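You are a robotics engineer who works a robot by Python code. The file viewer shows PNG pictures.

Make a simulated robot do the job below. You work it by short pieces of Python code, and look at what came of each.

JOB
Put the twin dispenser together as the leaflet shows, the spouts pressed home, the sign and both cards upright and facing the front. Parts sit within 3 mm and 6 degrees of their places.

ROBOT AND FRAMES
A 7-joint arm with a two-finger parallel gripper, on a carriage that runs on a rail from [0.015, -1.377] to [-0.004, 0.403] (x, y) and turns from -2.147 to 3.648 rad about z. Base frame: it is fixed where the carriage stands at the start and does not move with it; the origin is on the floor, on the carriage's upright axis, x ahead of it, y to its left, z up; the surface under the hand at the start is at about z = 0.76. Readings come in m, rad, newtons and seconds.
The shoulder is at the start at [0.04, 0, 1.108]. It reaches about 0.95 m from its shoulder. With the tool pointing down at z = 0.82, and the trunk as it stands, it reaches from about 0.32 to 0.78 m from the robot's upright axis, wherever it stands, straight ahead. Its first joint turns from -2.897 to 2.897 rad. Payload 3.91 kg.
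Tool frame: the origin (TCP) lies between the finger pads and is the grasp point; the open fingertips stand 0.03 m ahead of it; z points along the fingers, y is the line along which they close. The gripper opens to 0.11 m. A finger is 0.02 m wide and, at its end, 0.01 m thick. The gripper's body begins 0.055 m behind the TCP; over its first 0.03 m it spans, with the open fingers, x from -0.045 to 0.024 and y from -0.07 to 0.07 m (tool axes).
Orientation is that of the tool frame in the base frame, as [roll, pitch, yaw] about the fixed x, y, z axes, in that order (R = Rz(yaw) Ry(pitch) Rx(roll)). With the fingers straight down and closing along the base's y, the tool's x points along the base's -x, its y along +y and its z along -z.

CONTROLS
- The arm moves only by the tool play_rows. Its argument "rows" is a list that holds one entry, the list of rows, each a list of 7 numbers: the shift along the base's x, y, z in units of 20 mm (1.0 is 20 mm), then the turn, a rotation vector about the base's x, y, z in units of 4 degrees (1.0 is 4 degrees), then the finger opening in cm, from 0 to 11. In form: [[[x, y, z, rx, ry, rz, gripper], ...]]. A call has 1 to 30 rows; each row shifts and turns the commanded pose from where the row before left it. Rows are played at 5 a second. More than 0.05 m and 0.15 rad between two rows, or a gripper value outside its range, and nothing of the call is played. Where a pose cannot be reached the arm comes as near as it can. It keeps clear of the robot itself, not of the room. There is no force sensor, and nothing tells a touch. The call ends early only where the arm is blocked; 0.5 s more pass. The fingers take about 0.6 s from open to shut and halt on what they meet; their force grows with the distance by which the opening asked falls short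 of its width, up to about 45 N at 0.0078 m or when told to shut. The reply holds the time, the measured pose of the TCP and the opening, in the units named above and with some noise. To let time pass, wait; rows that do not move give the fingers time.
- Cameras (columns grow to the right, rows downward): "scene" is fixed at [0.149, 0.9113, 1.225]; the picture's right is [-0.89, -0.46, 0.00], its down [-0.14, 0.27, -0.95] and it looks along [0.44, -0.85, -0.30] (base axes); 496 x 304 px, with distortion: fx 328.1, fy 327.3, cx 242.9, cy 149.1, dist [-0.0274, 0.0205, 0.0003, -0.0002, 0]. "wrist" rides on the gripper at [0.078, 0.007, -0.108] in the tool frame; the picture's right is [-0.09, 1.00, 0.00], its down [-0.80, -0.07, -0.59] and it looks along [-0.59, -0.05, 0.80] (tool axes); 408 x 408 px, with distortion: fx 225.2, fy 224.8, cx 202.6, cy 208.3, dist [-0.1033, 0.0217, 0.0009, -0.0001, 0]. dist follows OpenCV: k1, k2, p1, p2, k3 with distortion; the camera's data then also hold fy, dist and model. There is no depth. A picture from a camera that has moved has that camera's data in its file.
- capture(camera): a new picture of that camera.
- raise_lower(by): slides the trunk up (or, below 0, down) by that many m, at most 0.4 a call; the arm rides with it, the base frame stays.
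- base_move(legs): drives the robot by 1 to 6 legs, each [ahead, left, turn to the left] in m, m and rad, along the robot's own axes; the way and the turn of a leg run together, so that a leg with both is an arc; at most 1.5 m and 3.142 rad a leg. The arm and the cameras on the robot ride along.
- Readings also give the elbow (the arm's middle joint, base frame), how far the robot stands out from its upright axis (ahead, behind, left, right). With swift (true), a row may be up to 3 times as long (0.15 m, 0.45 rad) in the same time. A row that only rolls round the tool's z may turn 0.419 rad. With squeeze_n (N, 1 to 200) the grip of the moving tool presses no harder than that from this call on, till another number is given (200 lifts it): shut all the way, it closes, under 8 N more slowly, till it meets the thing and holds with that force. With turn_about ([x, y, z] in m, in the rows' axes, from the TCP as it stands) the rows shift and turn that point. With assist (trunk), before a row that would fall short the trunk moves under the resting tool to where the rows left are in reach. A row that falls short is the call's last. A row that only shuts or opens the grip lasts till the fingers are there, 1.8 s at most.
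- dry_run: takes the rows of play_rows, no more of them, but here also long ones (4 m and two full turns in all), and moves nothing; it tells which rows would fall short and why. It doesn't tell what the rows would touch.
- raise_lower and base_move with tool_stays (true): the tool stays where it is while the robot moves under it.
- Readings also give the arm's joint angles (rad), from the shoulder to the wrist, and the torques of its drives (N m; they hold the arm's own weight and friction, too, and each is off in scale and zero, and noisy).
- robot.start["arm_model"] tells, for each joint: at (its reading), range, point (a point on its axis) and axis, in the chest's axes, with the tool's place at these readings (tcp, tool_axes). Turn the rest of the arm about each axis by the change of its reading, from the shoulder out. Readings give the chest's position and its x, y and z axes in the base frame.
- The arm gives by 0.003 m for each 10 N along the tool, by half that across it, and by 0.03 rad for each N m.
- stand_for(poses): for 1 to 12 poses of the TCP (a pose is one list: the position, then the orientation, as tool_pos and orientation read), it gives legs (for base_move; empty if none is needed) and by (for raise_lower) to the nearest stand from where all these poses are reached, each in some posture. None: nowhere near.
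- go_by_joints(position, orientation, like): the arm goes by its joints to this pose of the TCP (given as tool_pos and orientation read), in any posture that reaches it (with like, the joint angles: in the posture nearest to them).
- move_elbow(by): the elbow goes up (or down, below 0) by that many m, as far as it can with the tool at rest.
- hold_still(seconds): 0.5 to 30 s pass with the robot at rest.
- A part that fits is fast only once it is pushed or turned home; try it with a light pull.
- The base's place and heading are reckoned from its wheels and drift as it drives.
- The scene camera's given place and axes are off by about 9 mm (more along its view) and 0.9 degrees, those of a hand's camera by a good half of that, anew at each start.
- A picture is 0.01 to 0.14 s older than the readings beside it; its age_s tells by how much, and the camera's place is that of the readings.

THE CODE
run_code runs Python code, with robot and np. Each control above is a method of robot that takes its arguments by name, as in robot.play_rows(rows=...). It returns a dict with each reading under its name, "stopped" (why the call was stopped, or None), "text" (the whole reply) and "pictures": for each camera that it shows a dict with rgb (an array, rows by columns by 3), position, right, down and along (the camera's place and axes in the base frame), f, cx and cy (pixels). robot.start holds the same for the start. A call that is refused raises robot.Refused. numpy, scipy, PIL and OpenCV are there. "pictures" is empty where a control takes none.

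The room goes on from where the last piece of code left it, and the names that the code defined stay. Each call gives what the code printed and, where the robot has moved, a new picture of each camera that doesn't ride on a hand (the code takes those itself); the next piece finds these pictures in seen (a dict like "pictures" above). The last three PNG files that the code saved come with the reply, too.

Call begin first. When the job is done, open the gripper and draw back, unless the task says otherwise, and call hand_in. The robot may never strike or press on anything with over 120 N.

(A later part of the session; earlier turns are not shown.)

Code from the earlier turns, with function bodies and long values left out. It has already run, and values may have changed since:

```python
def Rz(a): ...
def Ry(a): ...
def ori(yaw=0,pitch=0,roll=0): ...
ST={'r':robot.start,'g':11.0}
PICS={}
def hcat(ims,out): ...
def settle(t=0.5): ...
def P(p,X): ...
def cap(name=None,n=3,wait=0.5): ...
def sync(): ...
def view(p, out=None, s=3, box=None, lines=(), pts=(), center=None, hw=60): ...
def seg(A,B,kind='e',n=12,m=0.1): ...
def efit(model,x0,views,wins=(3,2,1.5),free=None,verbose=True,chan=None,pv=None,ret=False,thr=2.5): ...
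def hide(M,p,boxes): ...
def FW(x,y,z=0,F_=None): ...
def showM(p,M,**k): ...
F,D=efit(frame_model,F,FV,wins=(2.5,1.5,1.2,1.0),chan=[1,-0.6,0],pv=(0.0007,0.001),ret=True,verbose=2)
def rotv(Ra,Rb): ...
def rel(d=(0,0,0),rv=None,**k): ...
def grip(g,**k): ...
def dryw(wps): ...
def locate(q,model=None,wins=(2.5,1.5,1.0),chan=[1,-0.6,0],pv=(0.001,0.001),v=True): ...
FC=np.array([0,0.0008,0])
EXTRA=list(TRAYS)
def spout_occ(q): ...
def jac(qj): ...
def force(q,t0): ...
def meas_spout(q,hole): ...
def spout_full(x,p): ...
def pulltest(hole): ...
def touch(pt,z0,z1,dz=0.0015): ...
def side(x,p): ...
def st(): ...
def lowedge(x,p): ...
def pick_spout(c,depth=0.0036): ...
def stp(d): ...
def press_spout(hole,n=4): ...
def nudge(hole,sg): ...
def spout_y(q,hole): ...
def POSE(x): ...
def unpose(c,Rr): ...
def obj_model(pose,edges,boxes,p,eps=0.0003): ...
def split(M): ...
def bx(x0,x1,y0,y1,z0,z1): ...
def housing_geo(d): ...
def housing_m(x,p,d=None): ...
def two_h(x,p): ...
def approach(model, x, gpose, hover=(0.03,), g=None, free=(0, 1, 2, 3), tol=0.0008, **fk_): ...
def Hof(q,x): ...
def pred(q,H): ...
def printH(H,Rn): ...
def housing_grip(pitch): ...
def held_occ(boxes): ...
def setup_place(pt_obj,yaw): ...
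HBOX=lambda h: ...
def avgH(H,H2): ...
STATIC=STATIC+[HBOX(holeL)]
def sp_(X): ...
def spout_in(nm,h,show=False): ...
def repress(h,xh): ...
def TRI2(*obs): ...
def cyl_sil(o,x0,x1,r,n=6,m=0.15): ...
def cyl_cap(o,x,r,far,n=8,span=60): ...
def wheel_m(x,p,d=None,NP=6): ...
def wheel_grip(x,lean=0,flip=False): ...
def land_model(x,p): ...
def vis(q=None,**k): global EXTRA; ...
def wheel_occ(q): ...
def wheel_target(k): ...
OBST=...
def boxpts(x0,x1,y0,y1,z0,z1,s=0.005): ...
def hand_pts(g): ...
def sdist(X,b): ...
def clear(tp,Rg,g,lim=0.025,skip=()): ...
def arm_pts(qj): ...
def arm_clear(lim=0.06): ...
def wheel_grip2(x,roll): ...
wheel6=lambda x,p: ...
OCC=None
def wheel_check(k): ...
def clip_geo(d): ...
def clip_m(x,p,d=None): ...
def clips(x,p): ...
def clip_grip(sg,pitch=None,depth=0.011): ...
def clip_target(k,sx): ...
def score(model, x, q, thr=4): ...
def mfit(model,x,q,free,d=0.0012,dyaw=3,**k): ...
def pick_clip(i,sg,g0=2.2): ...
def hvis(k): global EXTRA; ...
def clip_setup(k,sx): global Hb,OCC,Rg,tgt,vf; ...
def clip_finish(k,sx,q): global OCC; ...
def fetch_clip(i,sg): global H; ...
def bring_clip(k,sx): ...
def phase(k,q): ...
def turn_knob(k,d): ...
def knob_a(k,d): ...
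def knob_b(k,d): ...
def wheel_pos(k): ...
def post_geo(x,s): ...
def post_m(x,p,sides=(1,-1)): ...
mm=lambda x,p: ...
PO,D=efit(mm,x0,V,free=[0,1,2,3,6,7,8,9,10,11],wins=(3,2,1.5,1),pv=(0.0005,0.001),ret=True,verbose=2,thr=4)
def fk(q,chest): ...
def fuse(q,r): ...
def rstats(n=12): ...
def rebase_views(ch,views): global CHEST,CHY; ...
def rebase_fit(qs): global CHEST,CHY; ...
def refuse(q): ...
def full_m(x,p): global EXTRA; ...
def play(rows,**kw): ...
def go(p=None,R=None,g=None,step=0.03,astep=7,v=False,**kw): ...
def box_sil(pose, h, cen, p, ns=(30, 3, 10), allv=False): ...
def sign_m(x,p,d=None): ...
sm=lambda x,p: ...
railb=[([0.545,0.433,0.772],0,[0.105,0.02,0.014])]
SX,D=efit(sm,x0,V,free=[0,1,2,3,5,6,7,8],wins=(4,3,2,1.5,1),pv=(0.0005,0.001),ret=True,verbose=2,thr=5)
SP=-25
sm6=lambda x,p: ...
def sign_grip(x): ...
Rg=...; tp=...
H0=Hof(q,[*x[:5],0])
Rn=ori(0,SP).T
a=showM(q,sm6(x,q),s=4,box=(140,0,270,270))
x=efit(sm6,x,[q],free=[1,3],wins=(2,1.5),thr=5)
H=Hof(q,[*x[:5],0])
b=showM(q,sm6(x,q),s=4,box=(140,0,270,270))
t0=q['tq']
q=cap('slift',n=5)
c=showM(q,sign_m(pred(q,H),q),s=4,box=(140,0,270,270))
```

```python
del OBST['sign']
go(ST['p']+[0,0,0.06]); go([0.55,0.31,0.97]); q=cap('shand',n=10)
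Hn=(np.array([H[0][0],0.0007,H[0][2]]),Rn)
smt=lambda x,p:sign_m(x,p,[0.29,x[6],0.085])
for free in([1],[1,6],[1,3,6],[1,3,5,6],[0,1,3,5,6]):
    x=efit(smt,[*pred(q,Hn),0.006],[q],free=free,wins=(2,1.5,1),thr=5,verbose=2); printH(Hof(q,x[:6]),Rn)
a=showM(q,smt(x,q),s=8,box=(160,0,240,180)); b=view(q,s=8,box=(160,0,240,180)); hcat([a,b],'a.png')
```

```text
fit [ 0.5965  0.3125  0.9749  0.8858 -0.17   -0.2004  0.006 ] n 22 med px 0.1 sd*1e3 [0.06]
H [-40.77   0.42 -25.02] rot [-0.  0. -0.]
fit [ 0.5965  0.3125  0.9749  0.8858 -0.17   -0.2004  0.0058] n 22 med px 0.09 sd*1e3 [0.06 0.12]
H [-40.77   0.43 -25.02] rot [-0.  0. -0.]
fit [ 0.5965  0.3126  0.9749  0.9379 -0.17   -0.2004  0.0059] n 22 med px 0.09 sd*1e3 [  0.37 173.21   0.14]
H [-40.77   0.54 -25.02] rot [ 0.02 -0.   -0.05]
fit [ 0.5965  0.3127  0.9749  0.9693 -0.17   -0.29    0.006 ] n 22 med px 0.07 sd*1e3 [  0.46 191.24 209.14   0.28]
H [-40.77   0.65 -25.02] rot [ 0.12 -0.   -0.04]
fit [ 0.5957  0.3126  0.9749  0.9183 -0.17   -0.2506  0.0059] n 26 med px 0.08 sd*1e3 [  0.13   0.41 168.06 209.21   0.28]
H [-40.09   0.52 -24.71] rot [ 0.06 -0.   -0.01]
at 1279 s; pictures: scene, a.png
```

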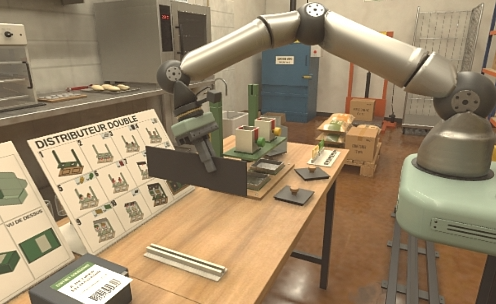

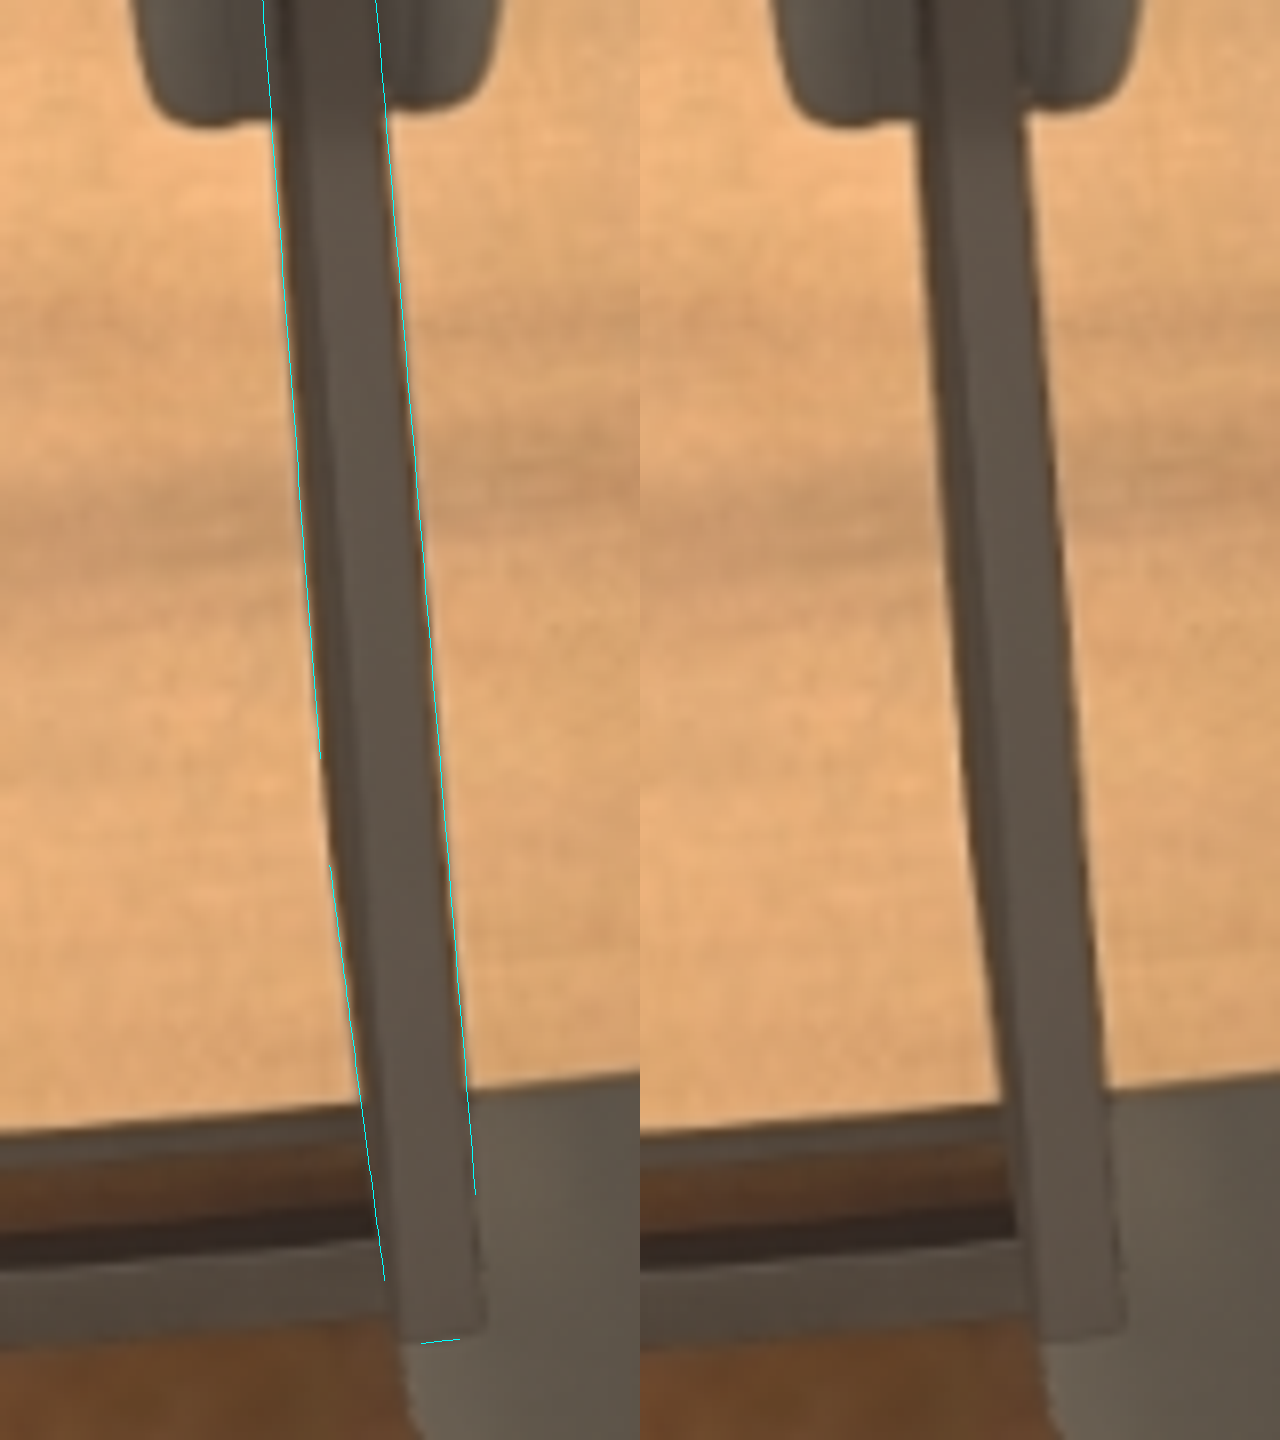

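```python
H=(np.array([-0.0402,0.00045,-0.0250]),Rn)
def OCCs(q):
    c=q['tp']+q['tR']@H[0]; Rr=q['tR']@H[1]; yaw=np.degrees(np.arctan2(Rr[1,0],Rr[0,0]))
    return [(c+Rr@np.array([xx,0,-0.0425]),yaw,np.array([0.03,0.0052,0.0445])) for xx in np.linspace(-0.116,0.116,5)]
POSTB=[(FW(0.0784,s*0.14-0.0006,0.92),F[2],np.array([0.0165,0.0117,0.16])) for s in(1,-1)]
def pvis(q=None):
    global EXTRA
    q=q or cap(); ob=OCC(q) if OCC else []; EXTRA=STATIC+POSTB+ob; q.pop('_hm',None)
    M=land_model(F,q)+hide(post_m(PO,q),q,ob)
    r=locate(q,model=lambda x,p:M,v=False,chan=None,wins=(2.5,1.5,1),pv=(0.001,0.0007)); r['raw']=q; r['M']=M; return r
OCC=OCCs
NE=H[0]+H[1]@[-0.145,0,-0.085]; FE=H[0]+H[1]@[0.145,0,-0.085]
PL=lambda X:(np.array(X)-PO[:3])@Rz(PO[3])
PW=lambda x,y,z:PO[:3]+Rz(PO[3])@np.array([x,y,z])
def ends(q): return PL(q['tp']+q['tR']@NE),PL(q['tp']+q['tR']@FE)
def sR(tilt): return Rz(PO[3]-90)@Ry(-tilt)@H[1].T
Rg=sR(1.5); tp=PW(0,0.1435,0.03)-Rg@NE
print(tp,dryw([([0.54,0.31,1.22],ST['R']),([0.56,0.12,1.23],ori(-60,SP)),(tp+[0,0,0.02],Rg),(tp-[0,0,0.075],Rg)]))
go([0.54,0.31,1.22]); go([0.56,0.12,1.23],ori(-60,SP),astep=5); go(tp+[0,0,0.02],Rg,astep=5); sync(); go(tp,Rg,step=0.01); go(tp-[0,0,0.02],Rg,step=0.01)
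q=pvis(cap(n=5)); print(np.round(np.array(ends(q))*1000,2),np.round(np.array(ends(q['raw']))*1000,2),q['q'])
showM(q,q['M']+sign_m(pred(q,H),q),s=4,out='a.png')
```

```text
[ 0.6891 -0.0429  1.1917] every row is in reach
[[   1.66  143.57    9.94]
 [   0.31 -146.29   18.88]] [[   2.78  143.37   11.27]
 [   1.39 -146.49   20.22]] [0.473, 0.937, 0.586, 0.661, -0.059, 1.672, 1.468]
at 1289 s; pictures: scene, a.png
```

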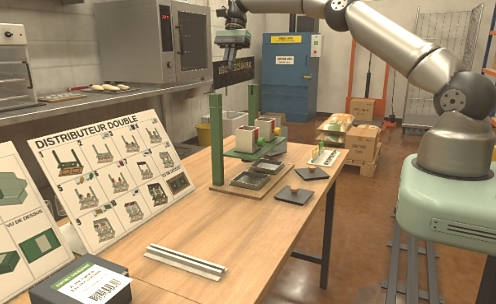

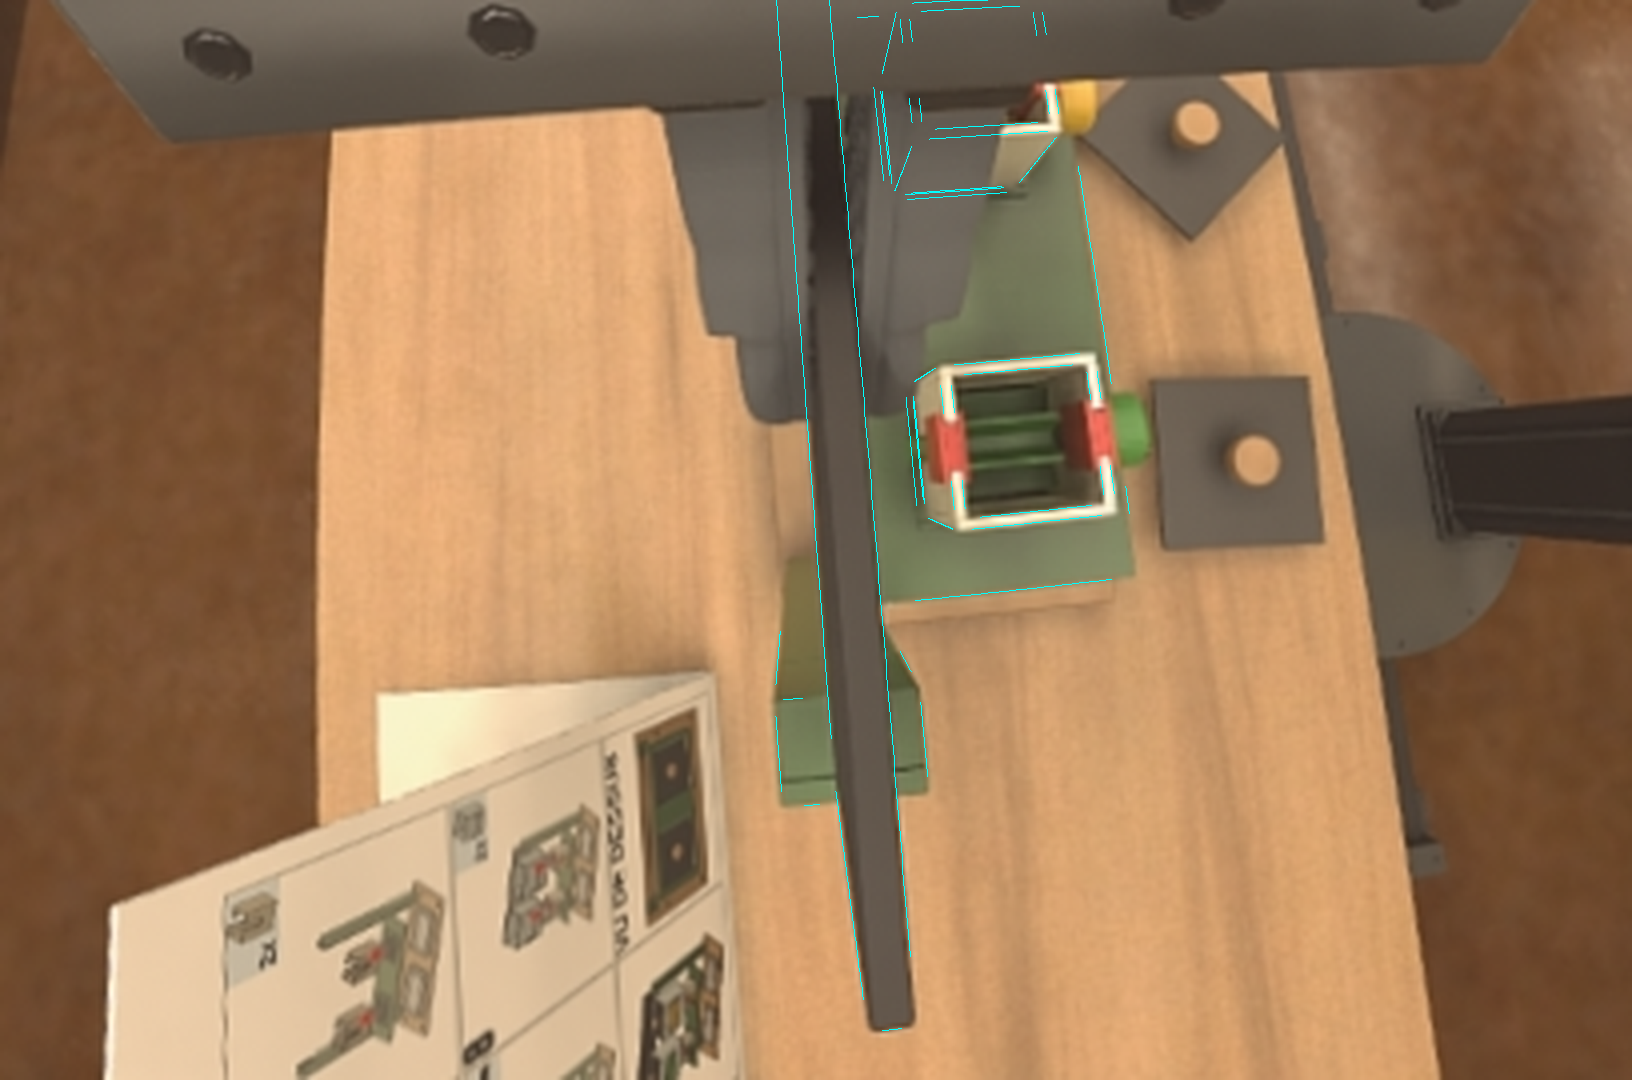

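```python
def sservo(tn,tilt,tol=0.00025,ftol=0.0006,maxit=12,ztol=0.0008):
    Rg=sR(tilt); T=PW(*tn)
    for i in range(maxit+1):
        q=pvis(); n,f=ends(q); e=T-(q['tp']+q['tR']@NE); er=rotv(Rg,q['tR']); el=np.array(tn)-n
        print(' ',i,np.round(n*1000,2),np.round(f*1000,2),np.round(np.degrees(er),2))
        if (abs(el[0])<tol and abs(el[1])<0.0007 and abs(el[2])<ztol and abs(f[0])<ftol and abs(er[0])<0.006) or i==maxit: return q
        g=np.array([0.6*(abs(er[0])>0.004),0.6*(abs(er[1])>0.005),0.6*(abs(er[2])>0.001)]); er=er*g
        e=e*(1 if np.linalg.norm(e)>0.003 else 0.6); rel(e-np.cross(er,q['tR']@NE),er)
q=sservo([0,0.1435,0.0025],1.5)
showM(q,q['M']+sign_m(pred(q,H),q),s=14,center=PW(0,0.14,0),hw=(35,35),out='a.png')
```

```text
0 [  1.63 143.63   9.99] [   0.28 -146.22   18.93] [0.26 0.18 0.26]
  1 [ -0.72 143.93   3.03] [   0.6  -145.94   11.54] [ 0.18  0.16 -0.27]
  2 [ -0.28 142.99   2.5 ] [  -1.58 -146.9    10.64] [0.11 0.07 0.25]
  3 [  0.68 143.43   2.24] [  -0.68 -146.45   10.41] [0.11 0.09 0.27]
  4 [ -0.72 143.27   2.67] [   0.57 -146.63   10.22] [-0.01  0.1  -0.26]
  5 [ -0.75 143.29   2.64] [   0.55 -146.61   10.21] [-0.01  0.1  -0.26]
  6 [  0.03 143.33   2.62] [  -1.51 -146.57    9.86] [-0.07  0.11  0.3 ]
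  7 [  0.46 142.86   3.02] [  -1.12 -147.04   10.34] [-0.05  0.08  0.31]
  8 [ -0.18 142.98   2.73] [   0.92 -146.94    9.42] [-0.18  0.05 -0.22]
  9 [ -0.57 143.96   2.86] [   0.75 -145.96    9.61] [-0.17  0.11 -0.26]
  10 [ -0.42 143.55   2.9 ] [   0.87 -146.37    9.66] [-0.17  0.13 -0.26]
  11 [  0.31 143.64   2.71] [  -0.88 -146.29    8.82] [-0.3   0.11  0.23]
  12 [  0.71 142.26   1.44] [  -0.47 -147.6    10.36] [ 0.27 -0.16  0.24]
at 1301 s; pictures: scene, a.png
```

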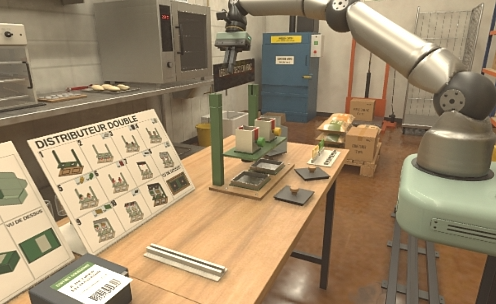

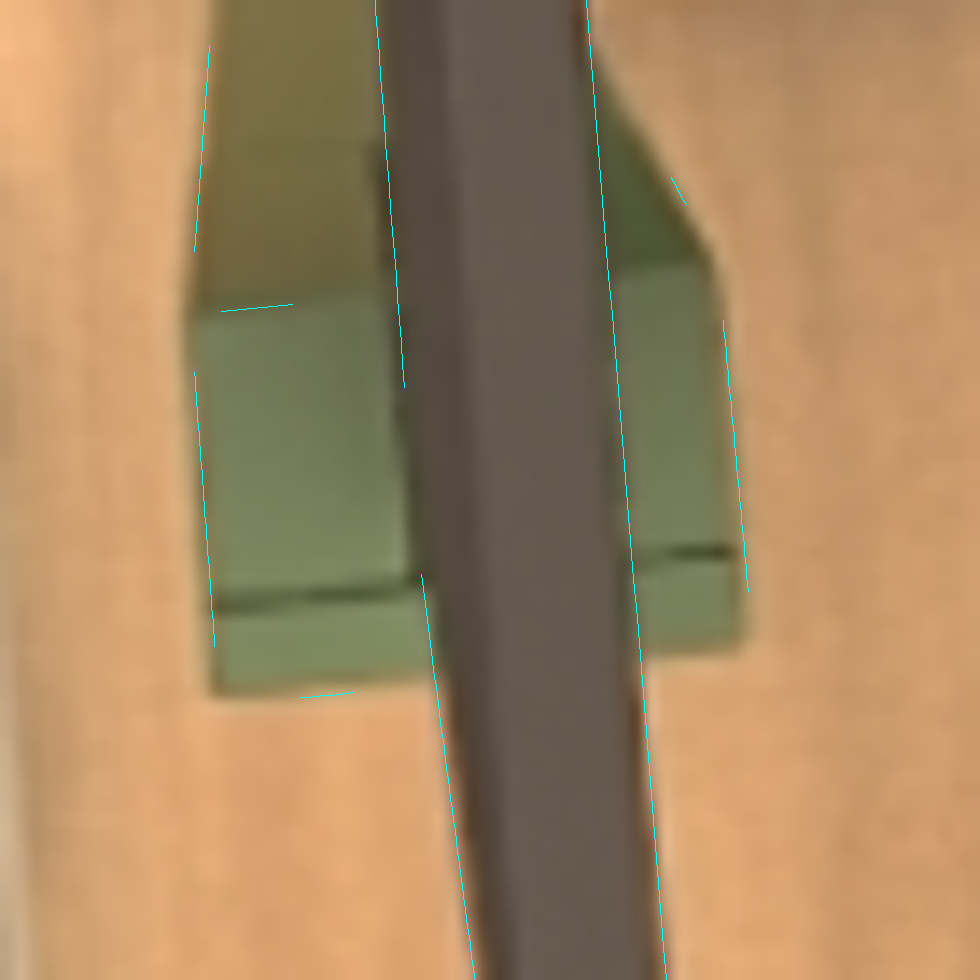

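```python
def postL_m(p):
    a,yi,yo,ye,sw,dp=PO[6:12]; a=a/2; E=[]
    for sx in(1,-1):
        E+=[seg([sx*a,yi,0],[sx*a,yo,0],n=24,m=0.1),seg([sx*0.006,yo,0],[sx*a,yo,0],n=8,m=0.15),seg([sx*0.006,yi,0],[sx*a,yi,0],n=6,m=0.15),seg([sx*a,yi,0],[sx*a,yi,-0.1],n=12,m=0.1)]
    return split(obj_model(PO[:6],E,post_geo(PO,1)[1],p))
def pvis(q=None):
    global EXTRA
    q=q or cap(); ob=OCC(q) if OCC else []; EXTRA=STATIC+POSTB+ob; q.pop('_hm',None)
    M=[(X[::2],T[::2],k) for X,T,k in land_model(F,q)]+hide(postL_m(q),q,ob)*2
    r=locate(q,model=lambda x,p:M,v=False,chan=None,wins=(2.5,1.5,1),pv=(0.001,0.0015)); r['raw']=q; r['M']=M; return r
q=pvis(cap(n=8)); print(np.round(np.array(ends(q))*1000,2),np.round(np.array(ends(q['raw']))*1000,2))
showM(q,q['M']+sign_m(pred(q,H),q),s=14,center=PW(0,0.14,0),hw=(35,35),out='a.png')
def sstep(d,rv=None,about=None):
    q0=ST.get('lq'); d=Rz(PO[3])@np.array(d,float)
    if rv is not None: d=d-np.cross(rv,ST['R']@(NE if about is None else about))
    rel(d,rv,step=0.004); q=pvis(); n,f=ends(q); print(np.round(n*1000,2),np.round(f*1000,2),'rot',np.round(np.degrees(rotv(q['tR'],ST['R'])),2),'tq',q['tq'][[0,1,3,4,5,6]]); return q
```

```text
[[   0.32  142.58    0.58]
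 [  -0.6  -147.27    9.69]] [[   0.85  142.14    2.52]
 [  -0.39 -147.72   11.44]]
at 1302 s; pictures: scene, a.png
```

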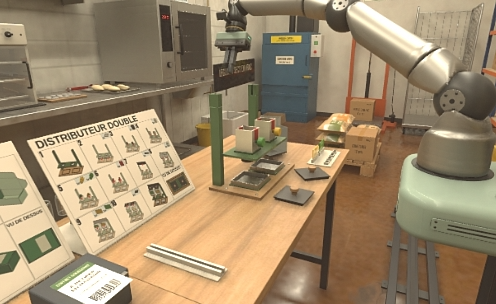

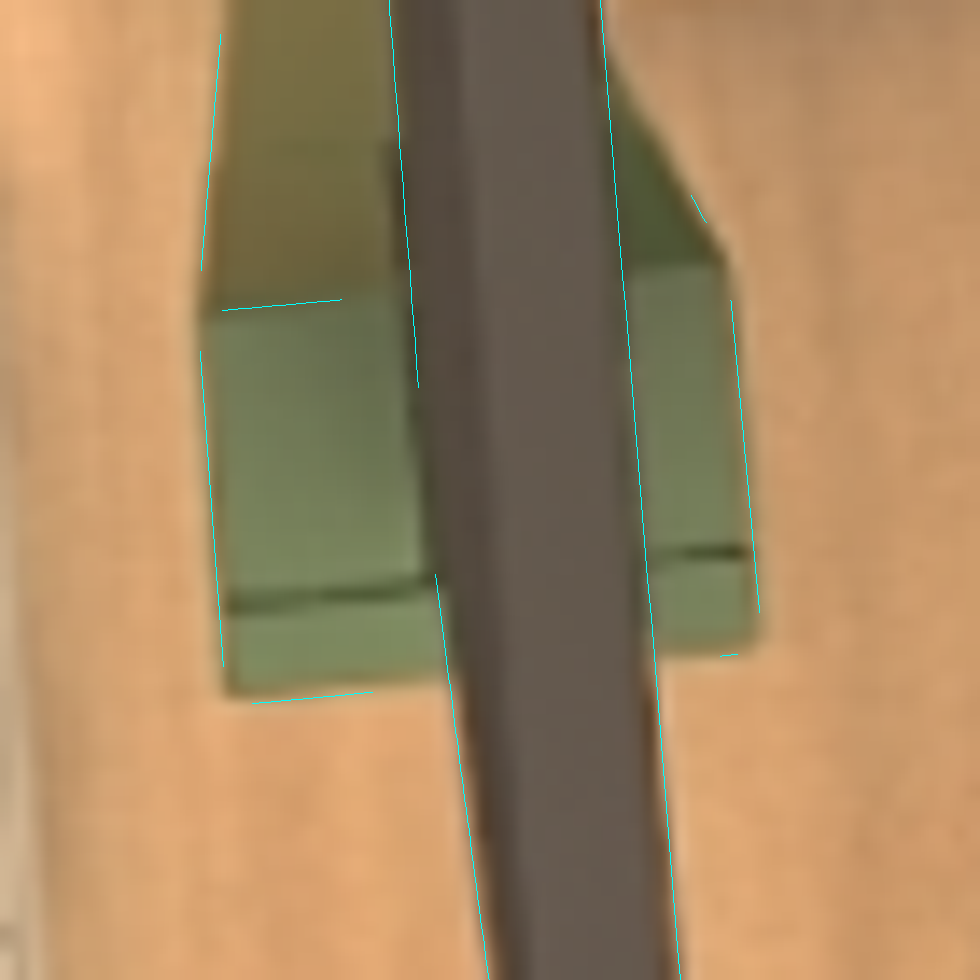

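```python
def corner(q):
    x=efit(sign_m,pred(q,H),[q],free=[0,1],wins=(3,2,1.5),thr=4,verbose=False); return np.round((Hof(q,x)[0]-H[0])*1000,2)
for i in range(3):
    q=sstep([0,0,-0.002]); print(corner(q))
showM(q,q['M']+sign_m(pred(q,H),q),s=14,center=PW(0,0.14,0),hw=(35,35),out='a.png')
```

```text
[  0.4  142.68  -0.77] [  -0.68 -147.16    8.56] rot [-0.33  0.09 -0.28] tq [  1.54 -26.99  -8.95   0.67   0.05  -0.08]
[ 0.04 -0.05  0.02]
[  0.51 142.85  -3.25] [  -0.61 -147.01    5.85] rot [-0.28  0.07 -0.28] tq [  1.4  -26.86  -8.98   0.67   0.06  -0.09]
[ 0.03 -0.05  0.01]
[  0.53 142.99  -5.49] [  -0.53 -146.85    3.93] rot [-0.34  0.1  -0.27] tq [  1.65 -27.12  -9.05   0.68   0.01  -0.08]
[ 0.04 -0.06  0.02]
at 1305 s; pictures: scene, a.png
```

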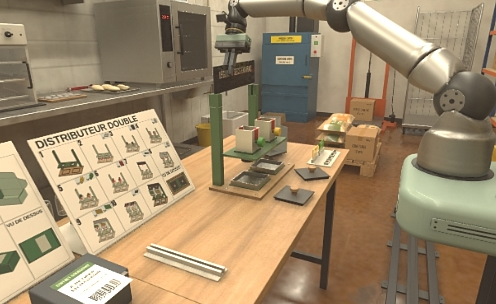

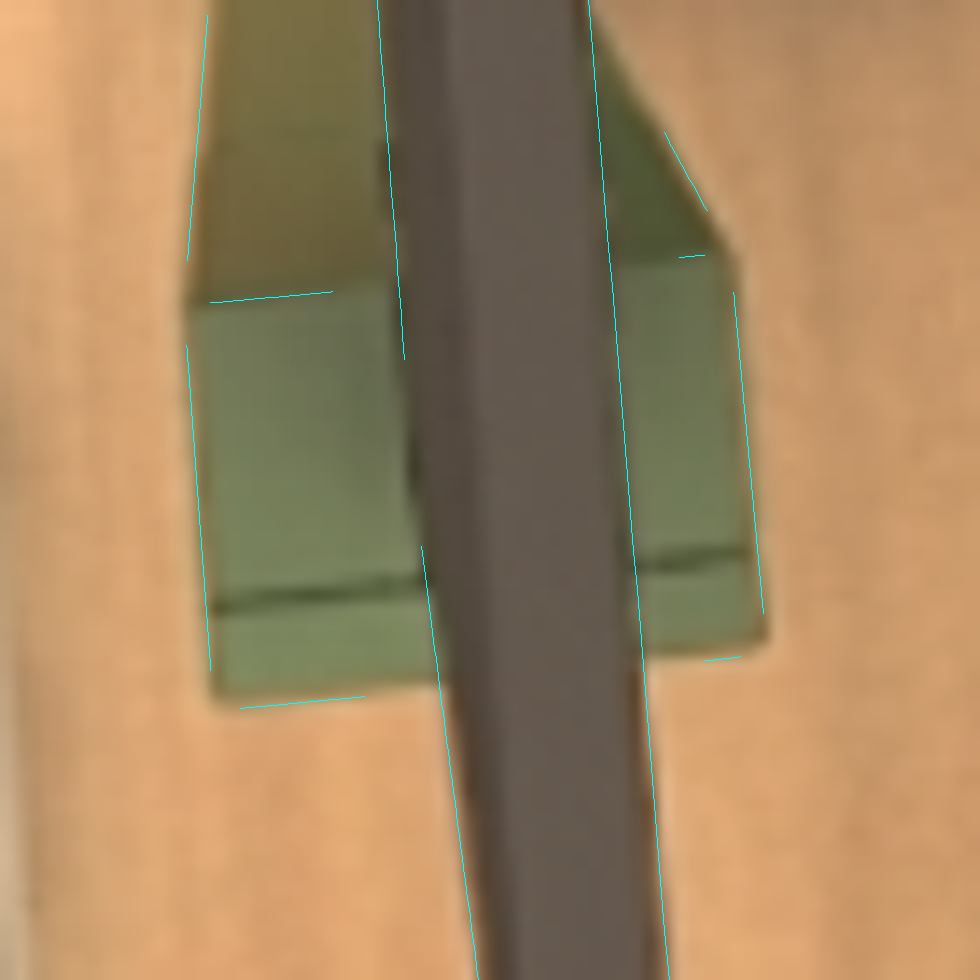

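```python
q=sstep([0.0003,0.0012,0]); n,f=ends(q)
for i in range(4):
    n,f=ends(q); e=np.array([-0.0001-f[0],0.1452-n[1],0])
    if abs(e[0])<0.0003 and abs(e[1])<0.0004: break
    q=sstep(e*0.7)
print(np.round(np.array(ends(q['raw']))*1000,2))
showM(q,q['M']+sign_m(pred(q,H),q),s=14,center=PW(0,0.14,0),hw=(35,35),out='a.png')
```

```text
[  0.18 143.97  -4.83] [  -0.87 -145.88    4.28] rot [-0.28  0.08 -0.27] tq [  1.45 -26.52  -8.95   0.65   0.04  -0.07]
[  0.57 144.75  -5.15] [   0.38 -145.1     4.27] rot [-0.35  0.27 -0.11] tq [  1.42 -26.6   -8.86   0.74  -0.33  -0.04]
[  0.65 146.32  -4.31] [   0.7  -143.57    3.77] rot [-0.08 -0.12 -0.05] tq [  1.03 -26.62  -9.22   0.8   -0.11  -0.04]
[  0.6  145.    -4.69] [   0.1  -144.89    3.23] rot [-0.04 -0.24 -0.15] tq [  1.52 -26.61  -8.92   0.69   0.01  -0.09]
[[   1.62  144.     -3.22]
 [   0.82 -145.9     4.51]]
at 1309 s; pictures: scene, a.png
```

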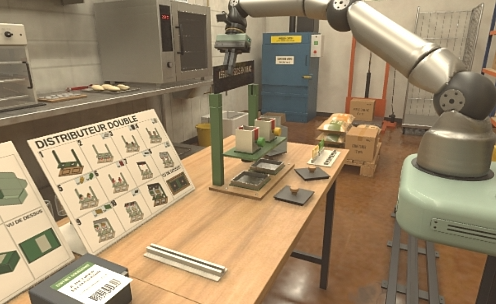

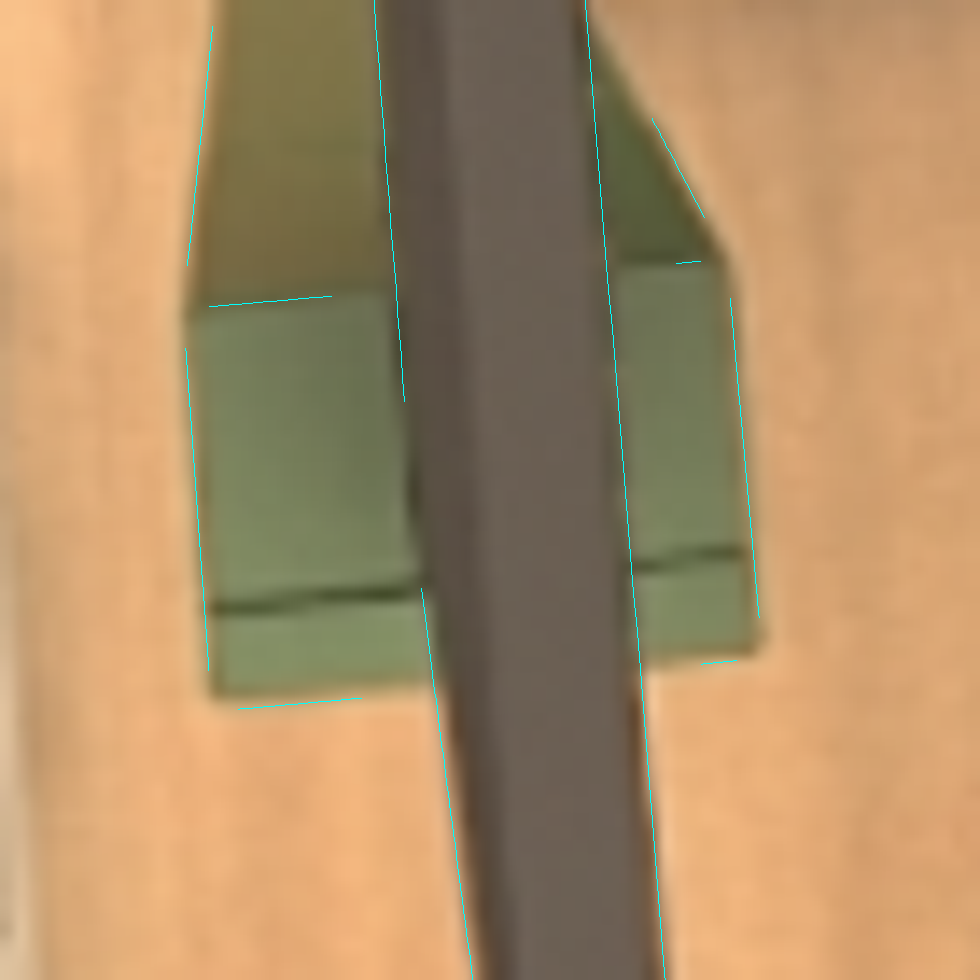

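```python
n0,f0=ends(q)
for i in range(4):
    q=sstep([0,0,-0.002]); n,f=ends(q); c=corner(q); print('   corner',c)
    if (f[2]-n[2])-(f0[2]-n0[2])>0.0016 or np.linalg.norm(c)>0.6: print('touch'); break
showM(q,q['M']+sign_m(pred(q,H),q),s=4,out='a.png')
```

```text
[  0.57 145.36  -6.87] [   0.12 -144.52    1.37] rot [-0.11 -0.2  -0.15] tq [  1.62 -26.62  -9.2    0.72   0.01  -0.13]
   corner [ 0.04 -0.08  0.01]
[  0.54 145.63  -8.97] [   0.06 -144.25   -0.65] rot [-0.12 -0.2  -0.15] tq [  1.58 -26.94  -9.59   0.63   0.    -0.07]
   corner [ 0.03 -0.05  0.01]
[  0.54 145.63 -10.52] [  -0.1  -144.25   -2.2 ] rot [-0.12 -0.14 -0.18] tq [  1.32 -27.    -9.13   0.68   0.01  -0.07]
   corner [ 0.03 -0.05  0.01]
[  0.54 145.6  -12.49] [  -0.01 -144.29   -4.44] rot [-0.07 -0.19 -0.16] tq [  1.12 -26.73  -9.11   0.67  -0.04  -0.08]
   corner [ 0.03 -0.05  0.01]
at 1313 s; pictures: scene, a.png
```

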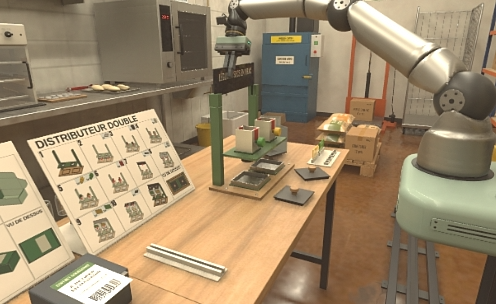

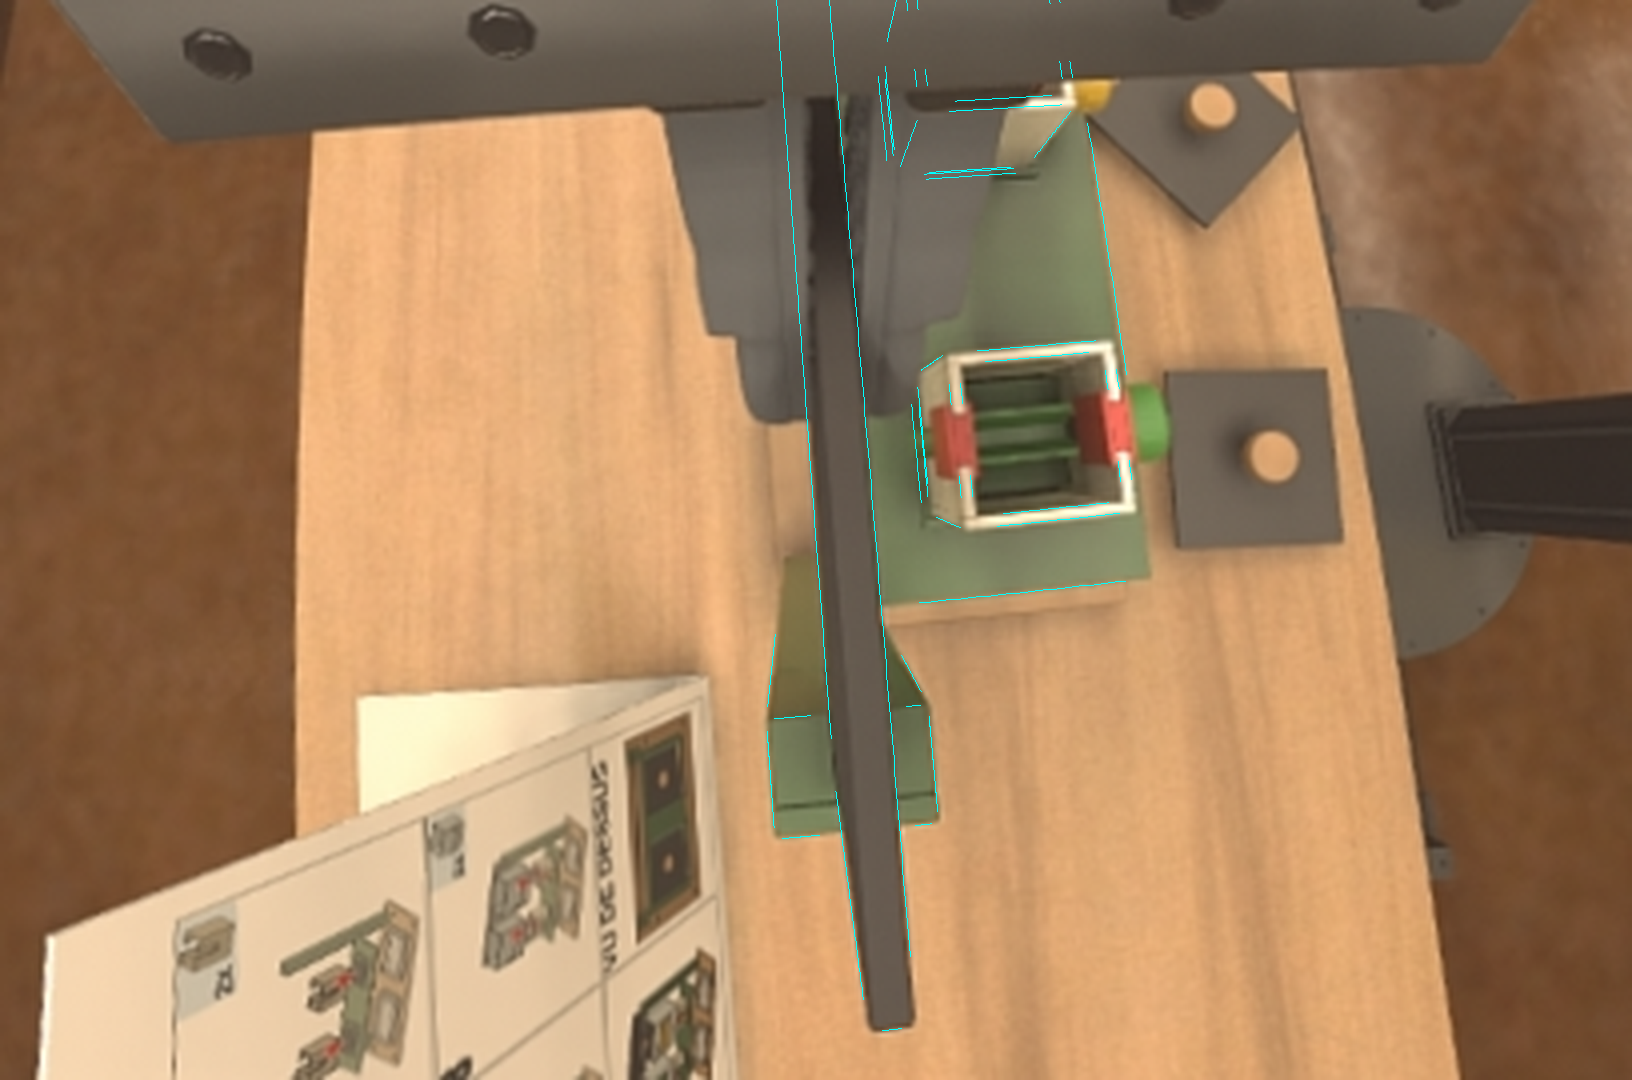

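```python
ax=Rz(PO[3])@[1,0,0]
for i in range(2): q=sstep([-0.0001,-0.0002,0],rv=ax*np.radians(0.78))
for i in range(9):
    n,f=ends(q); z=(n[2]+f[2])/2
    dz=max(-0.005,-0.0410-z)
    if dz>-0.0007: break
    tl=(f[2]-n[2])/0.29
    q=sstep([-0.4*(n[0]+f[0])/2,-0.4*(n[1]+f[1])/2,dz]); n2,f2=ends(q); c=corner(q)
    if (n2[2]+f2[2])/2-z>dz+0.0015 or np.linalg.norm(c)>0.6: print('touch',c); break
showM(q,q['M']+sign_m(pred(q,H),q),s=4,out='a.png')
```

```text
[  0.1  144.84 -12.6 ] [  -0.56 -145.11   -6.94] rot [-0.38  0.06 -0.19] tq [  1.63 -26.95  -8.76   0.69   0.04  -0.09]
[  0.5  144.77 -12.52] [  -0.06 -145.22  -11.05] rot [-0.33 -0.14 -0.17] tq [  1.62 -27.34  -9.28   0.64  -0.1   -0.11]
[  0.52 145.17 -18.29] [   0.35 -144.82  -16.62] rot [-0.37 -0.13 -0.09] tq [  1.44 -27.32  -8.84   0.7   -0.03  -0.08]
[  0.17 144.94 -22.58] [  -0.26 -145.06  -21.49] rot [-0.25 -0.16 -0.15] tq [  2.46 -26.58  -9.07   0.31   0.06  -0.06]
[  0.51 144.93 -27.83] [   0.26 -145.07  -26.33] rot [-0.33 -0.18 -0.11] tq [  1.56 -27.14  -9.2    0.73   0.08  -0.08]
[  0.46 145.32 -32.59] [  -0.05 -144.67  -30.91] rot [-0.37 -0.22 -0.16] tq [  1.61 -26.97  -9.34   0.7   -0.01  -0.06]
[ -0.24 144.88 -36.91] [  -0.53 -145.11  -35.27] rot [-0.36 -0.23 -0.12] tq [  1.22 -26.35  -9.01   0.69   0.03  -0.08]
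[  0.53 144.84 -42.09] [   0.15 -145.15  -40.75] rot [-0.3  -0.17 -0.14] tq [  2.57 -26.45  -9.12   0.37   0.02  -0.09]
at 1323 s; pictures: scene, a.png
```

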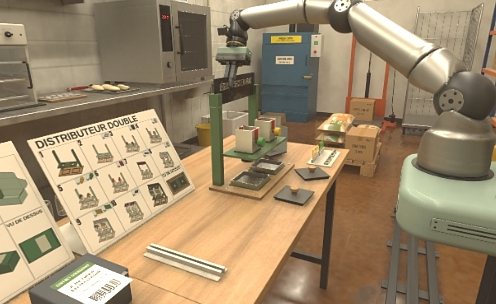

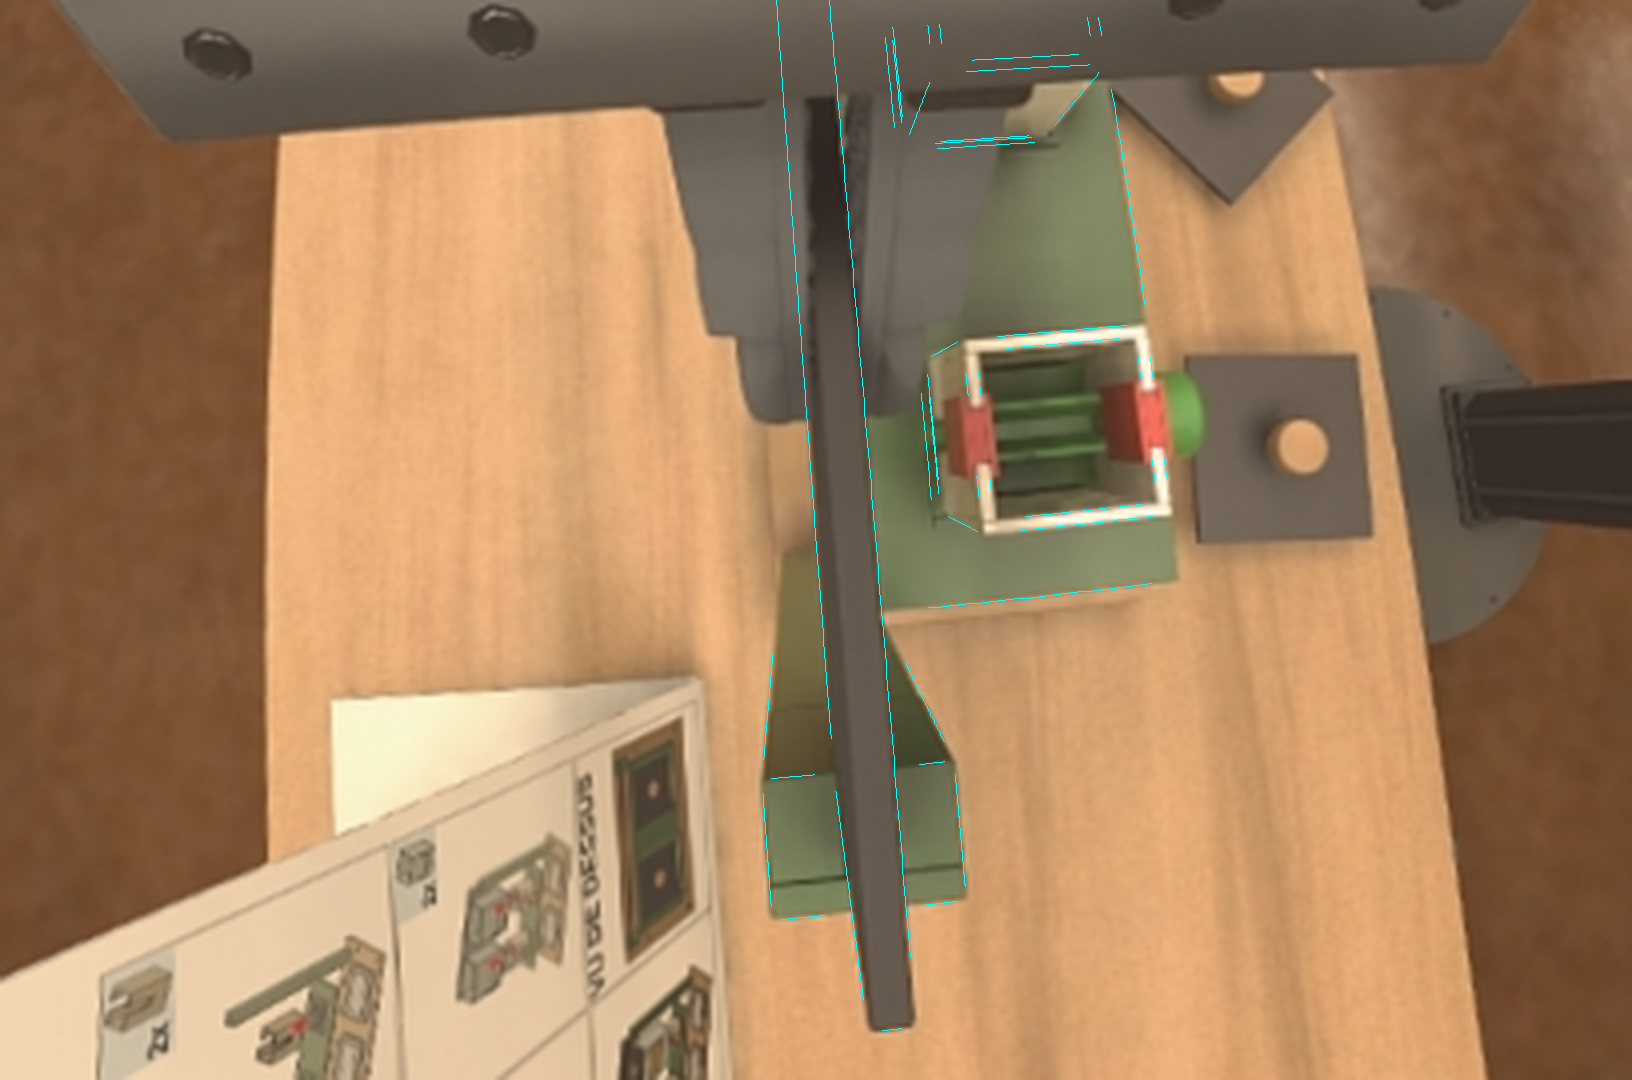

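```python
t0=q['tq']; print(np.round(np.array(ends(q['raw']))*1000,2))
for i in range(2): q=sstep([0,0,-0.0012]); print(force(q,t0),corner(q))
rel([0,0,0.001]); grip(2.0); settle(0.5); rel([0,0,0.05],step=0.012); OCC=None; sync()
OBST['sign']=(PW(0,0,0.0025),PO[3],[0.0035,0.146,0.043])
go([0.62,-0.06,1.2],ori(-40,0),g=11); go([0.57,-0.09,1.16],ori(0,30)); q=cap('sfront',n=5)
x0=[*PW(0,0,0.045),PO[3]-90,0,0]
M=hide(post_m(PO,q),q,[OBST['sign']]); q=locate(q,model=lambda x,p:M,chan=None,pv=(0.001,0.001))
x=efit(lambda x,p:hide(sign_m(x,p),p,POSTB),x0,[q],free=[1,2,4],wins=(2.5,1.5),thr=4); print(np.round(PL(x[:3])*1000,2),x[3:])
showM(q,M+sign_m(x,q),s=4,out='a.png')
```

```text
[[   0.65  144.63  -41.19]
 [   0.03 -145.36  -40.16]]
[ -0.24 144.74 -42.36] [  -0.81 -145.26  -41.59] rot [-0.19 -0.17 -0.17] tq [  2.3  -25.48  -9.1    0.22   0.06  -0.09]
[-1.0035 -0.0786  1.3966] [ 0.04 -0.    0.02]
[ -0.21 144.69 -42.24] [  -0.82 -145.31  -41.49] rot [-0.19 -0.18 -0.18] tq [  1.95 -24.62  -7.7    0.18   0.1   -0.1 ]
[ 0.8986 -1.1482  3.0699] [ 0.04 -0.01  0.02]
locate d [-1.14 -0.1   0.76  0.15  0.22 -0.1 ]
fit [  0.6902  -0.2726   1.1239 -89.2028  -0.2662   0.    ] n 14 med px 0.07 
[  -2.53 -182.09   44.07] [-89.2028  -0.2662   0.    ]
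at 1333 s; pictures: scene, a.png
```

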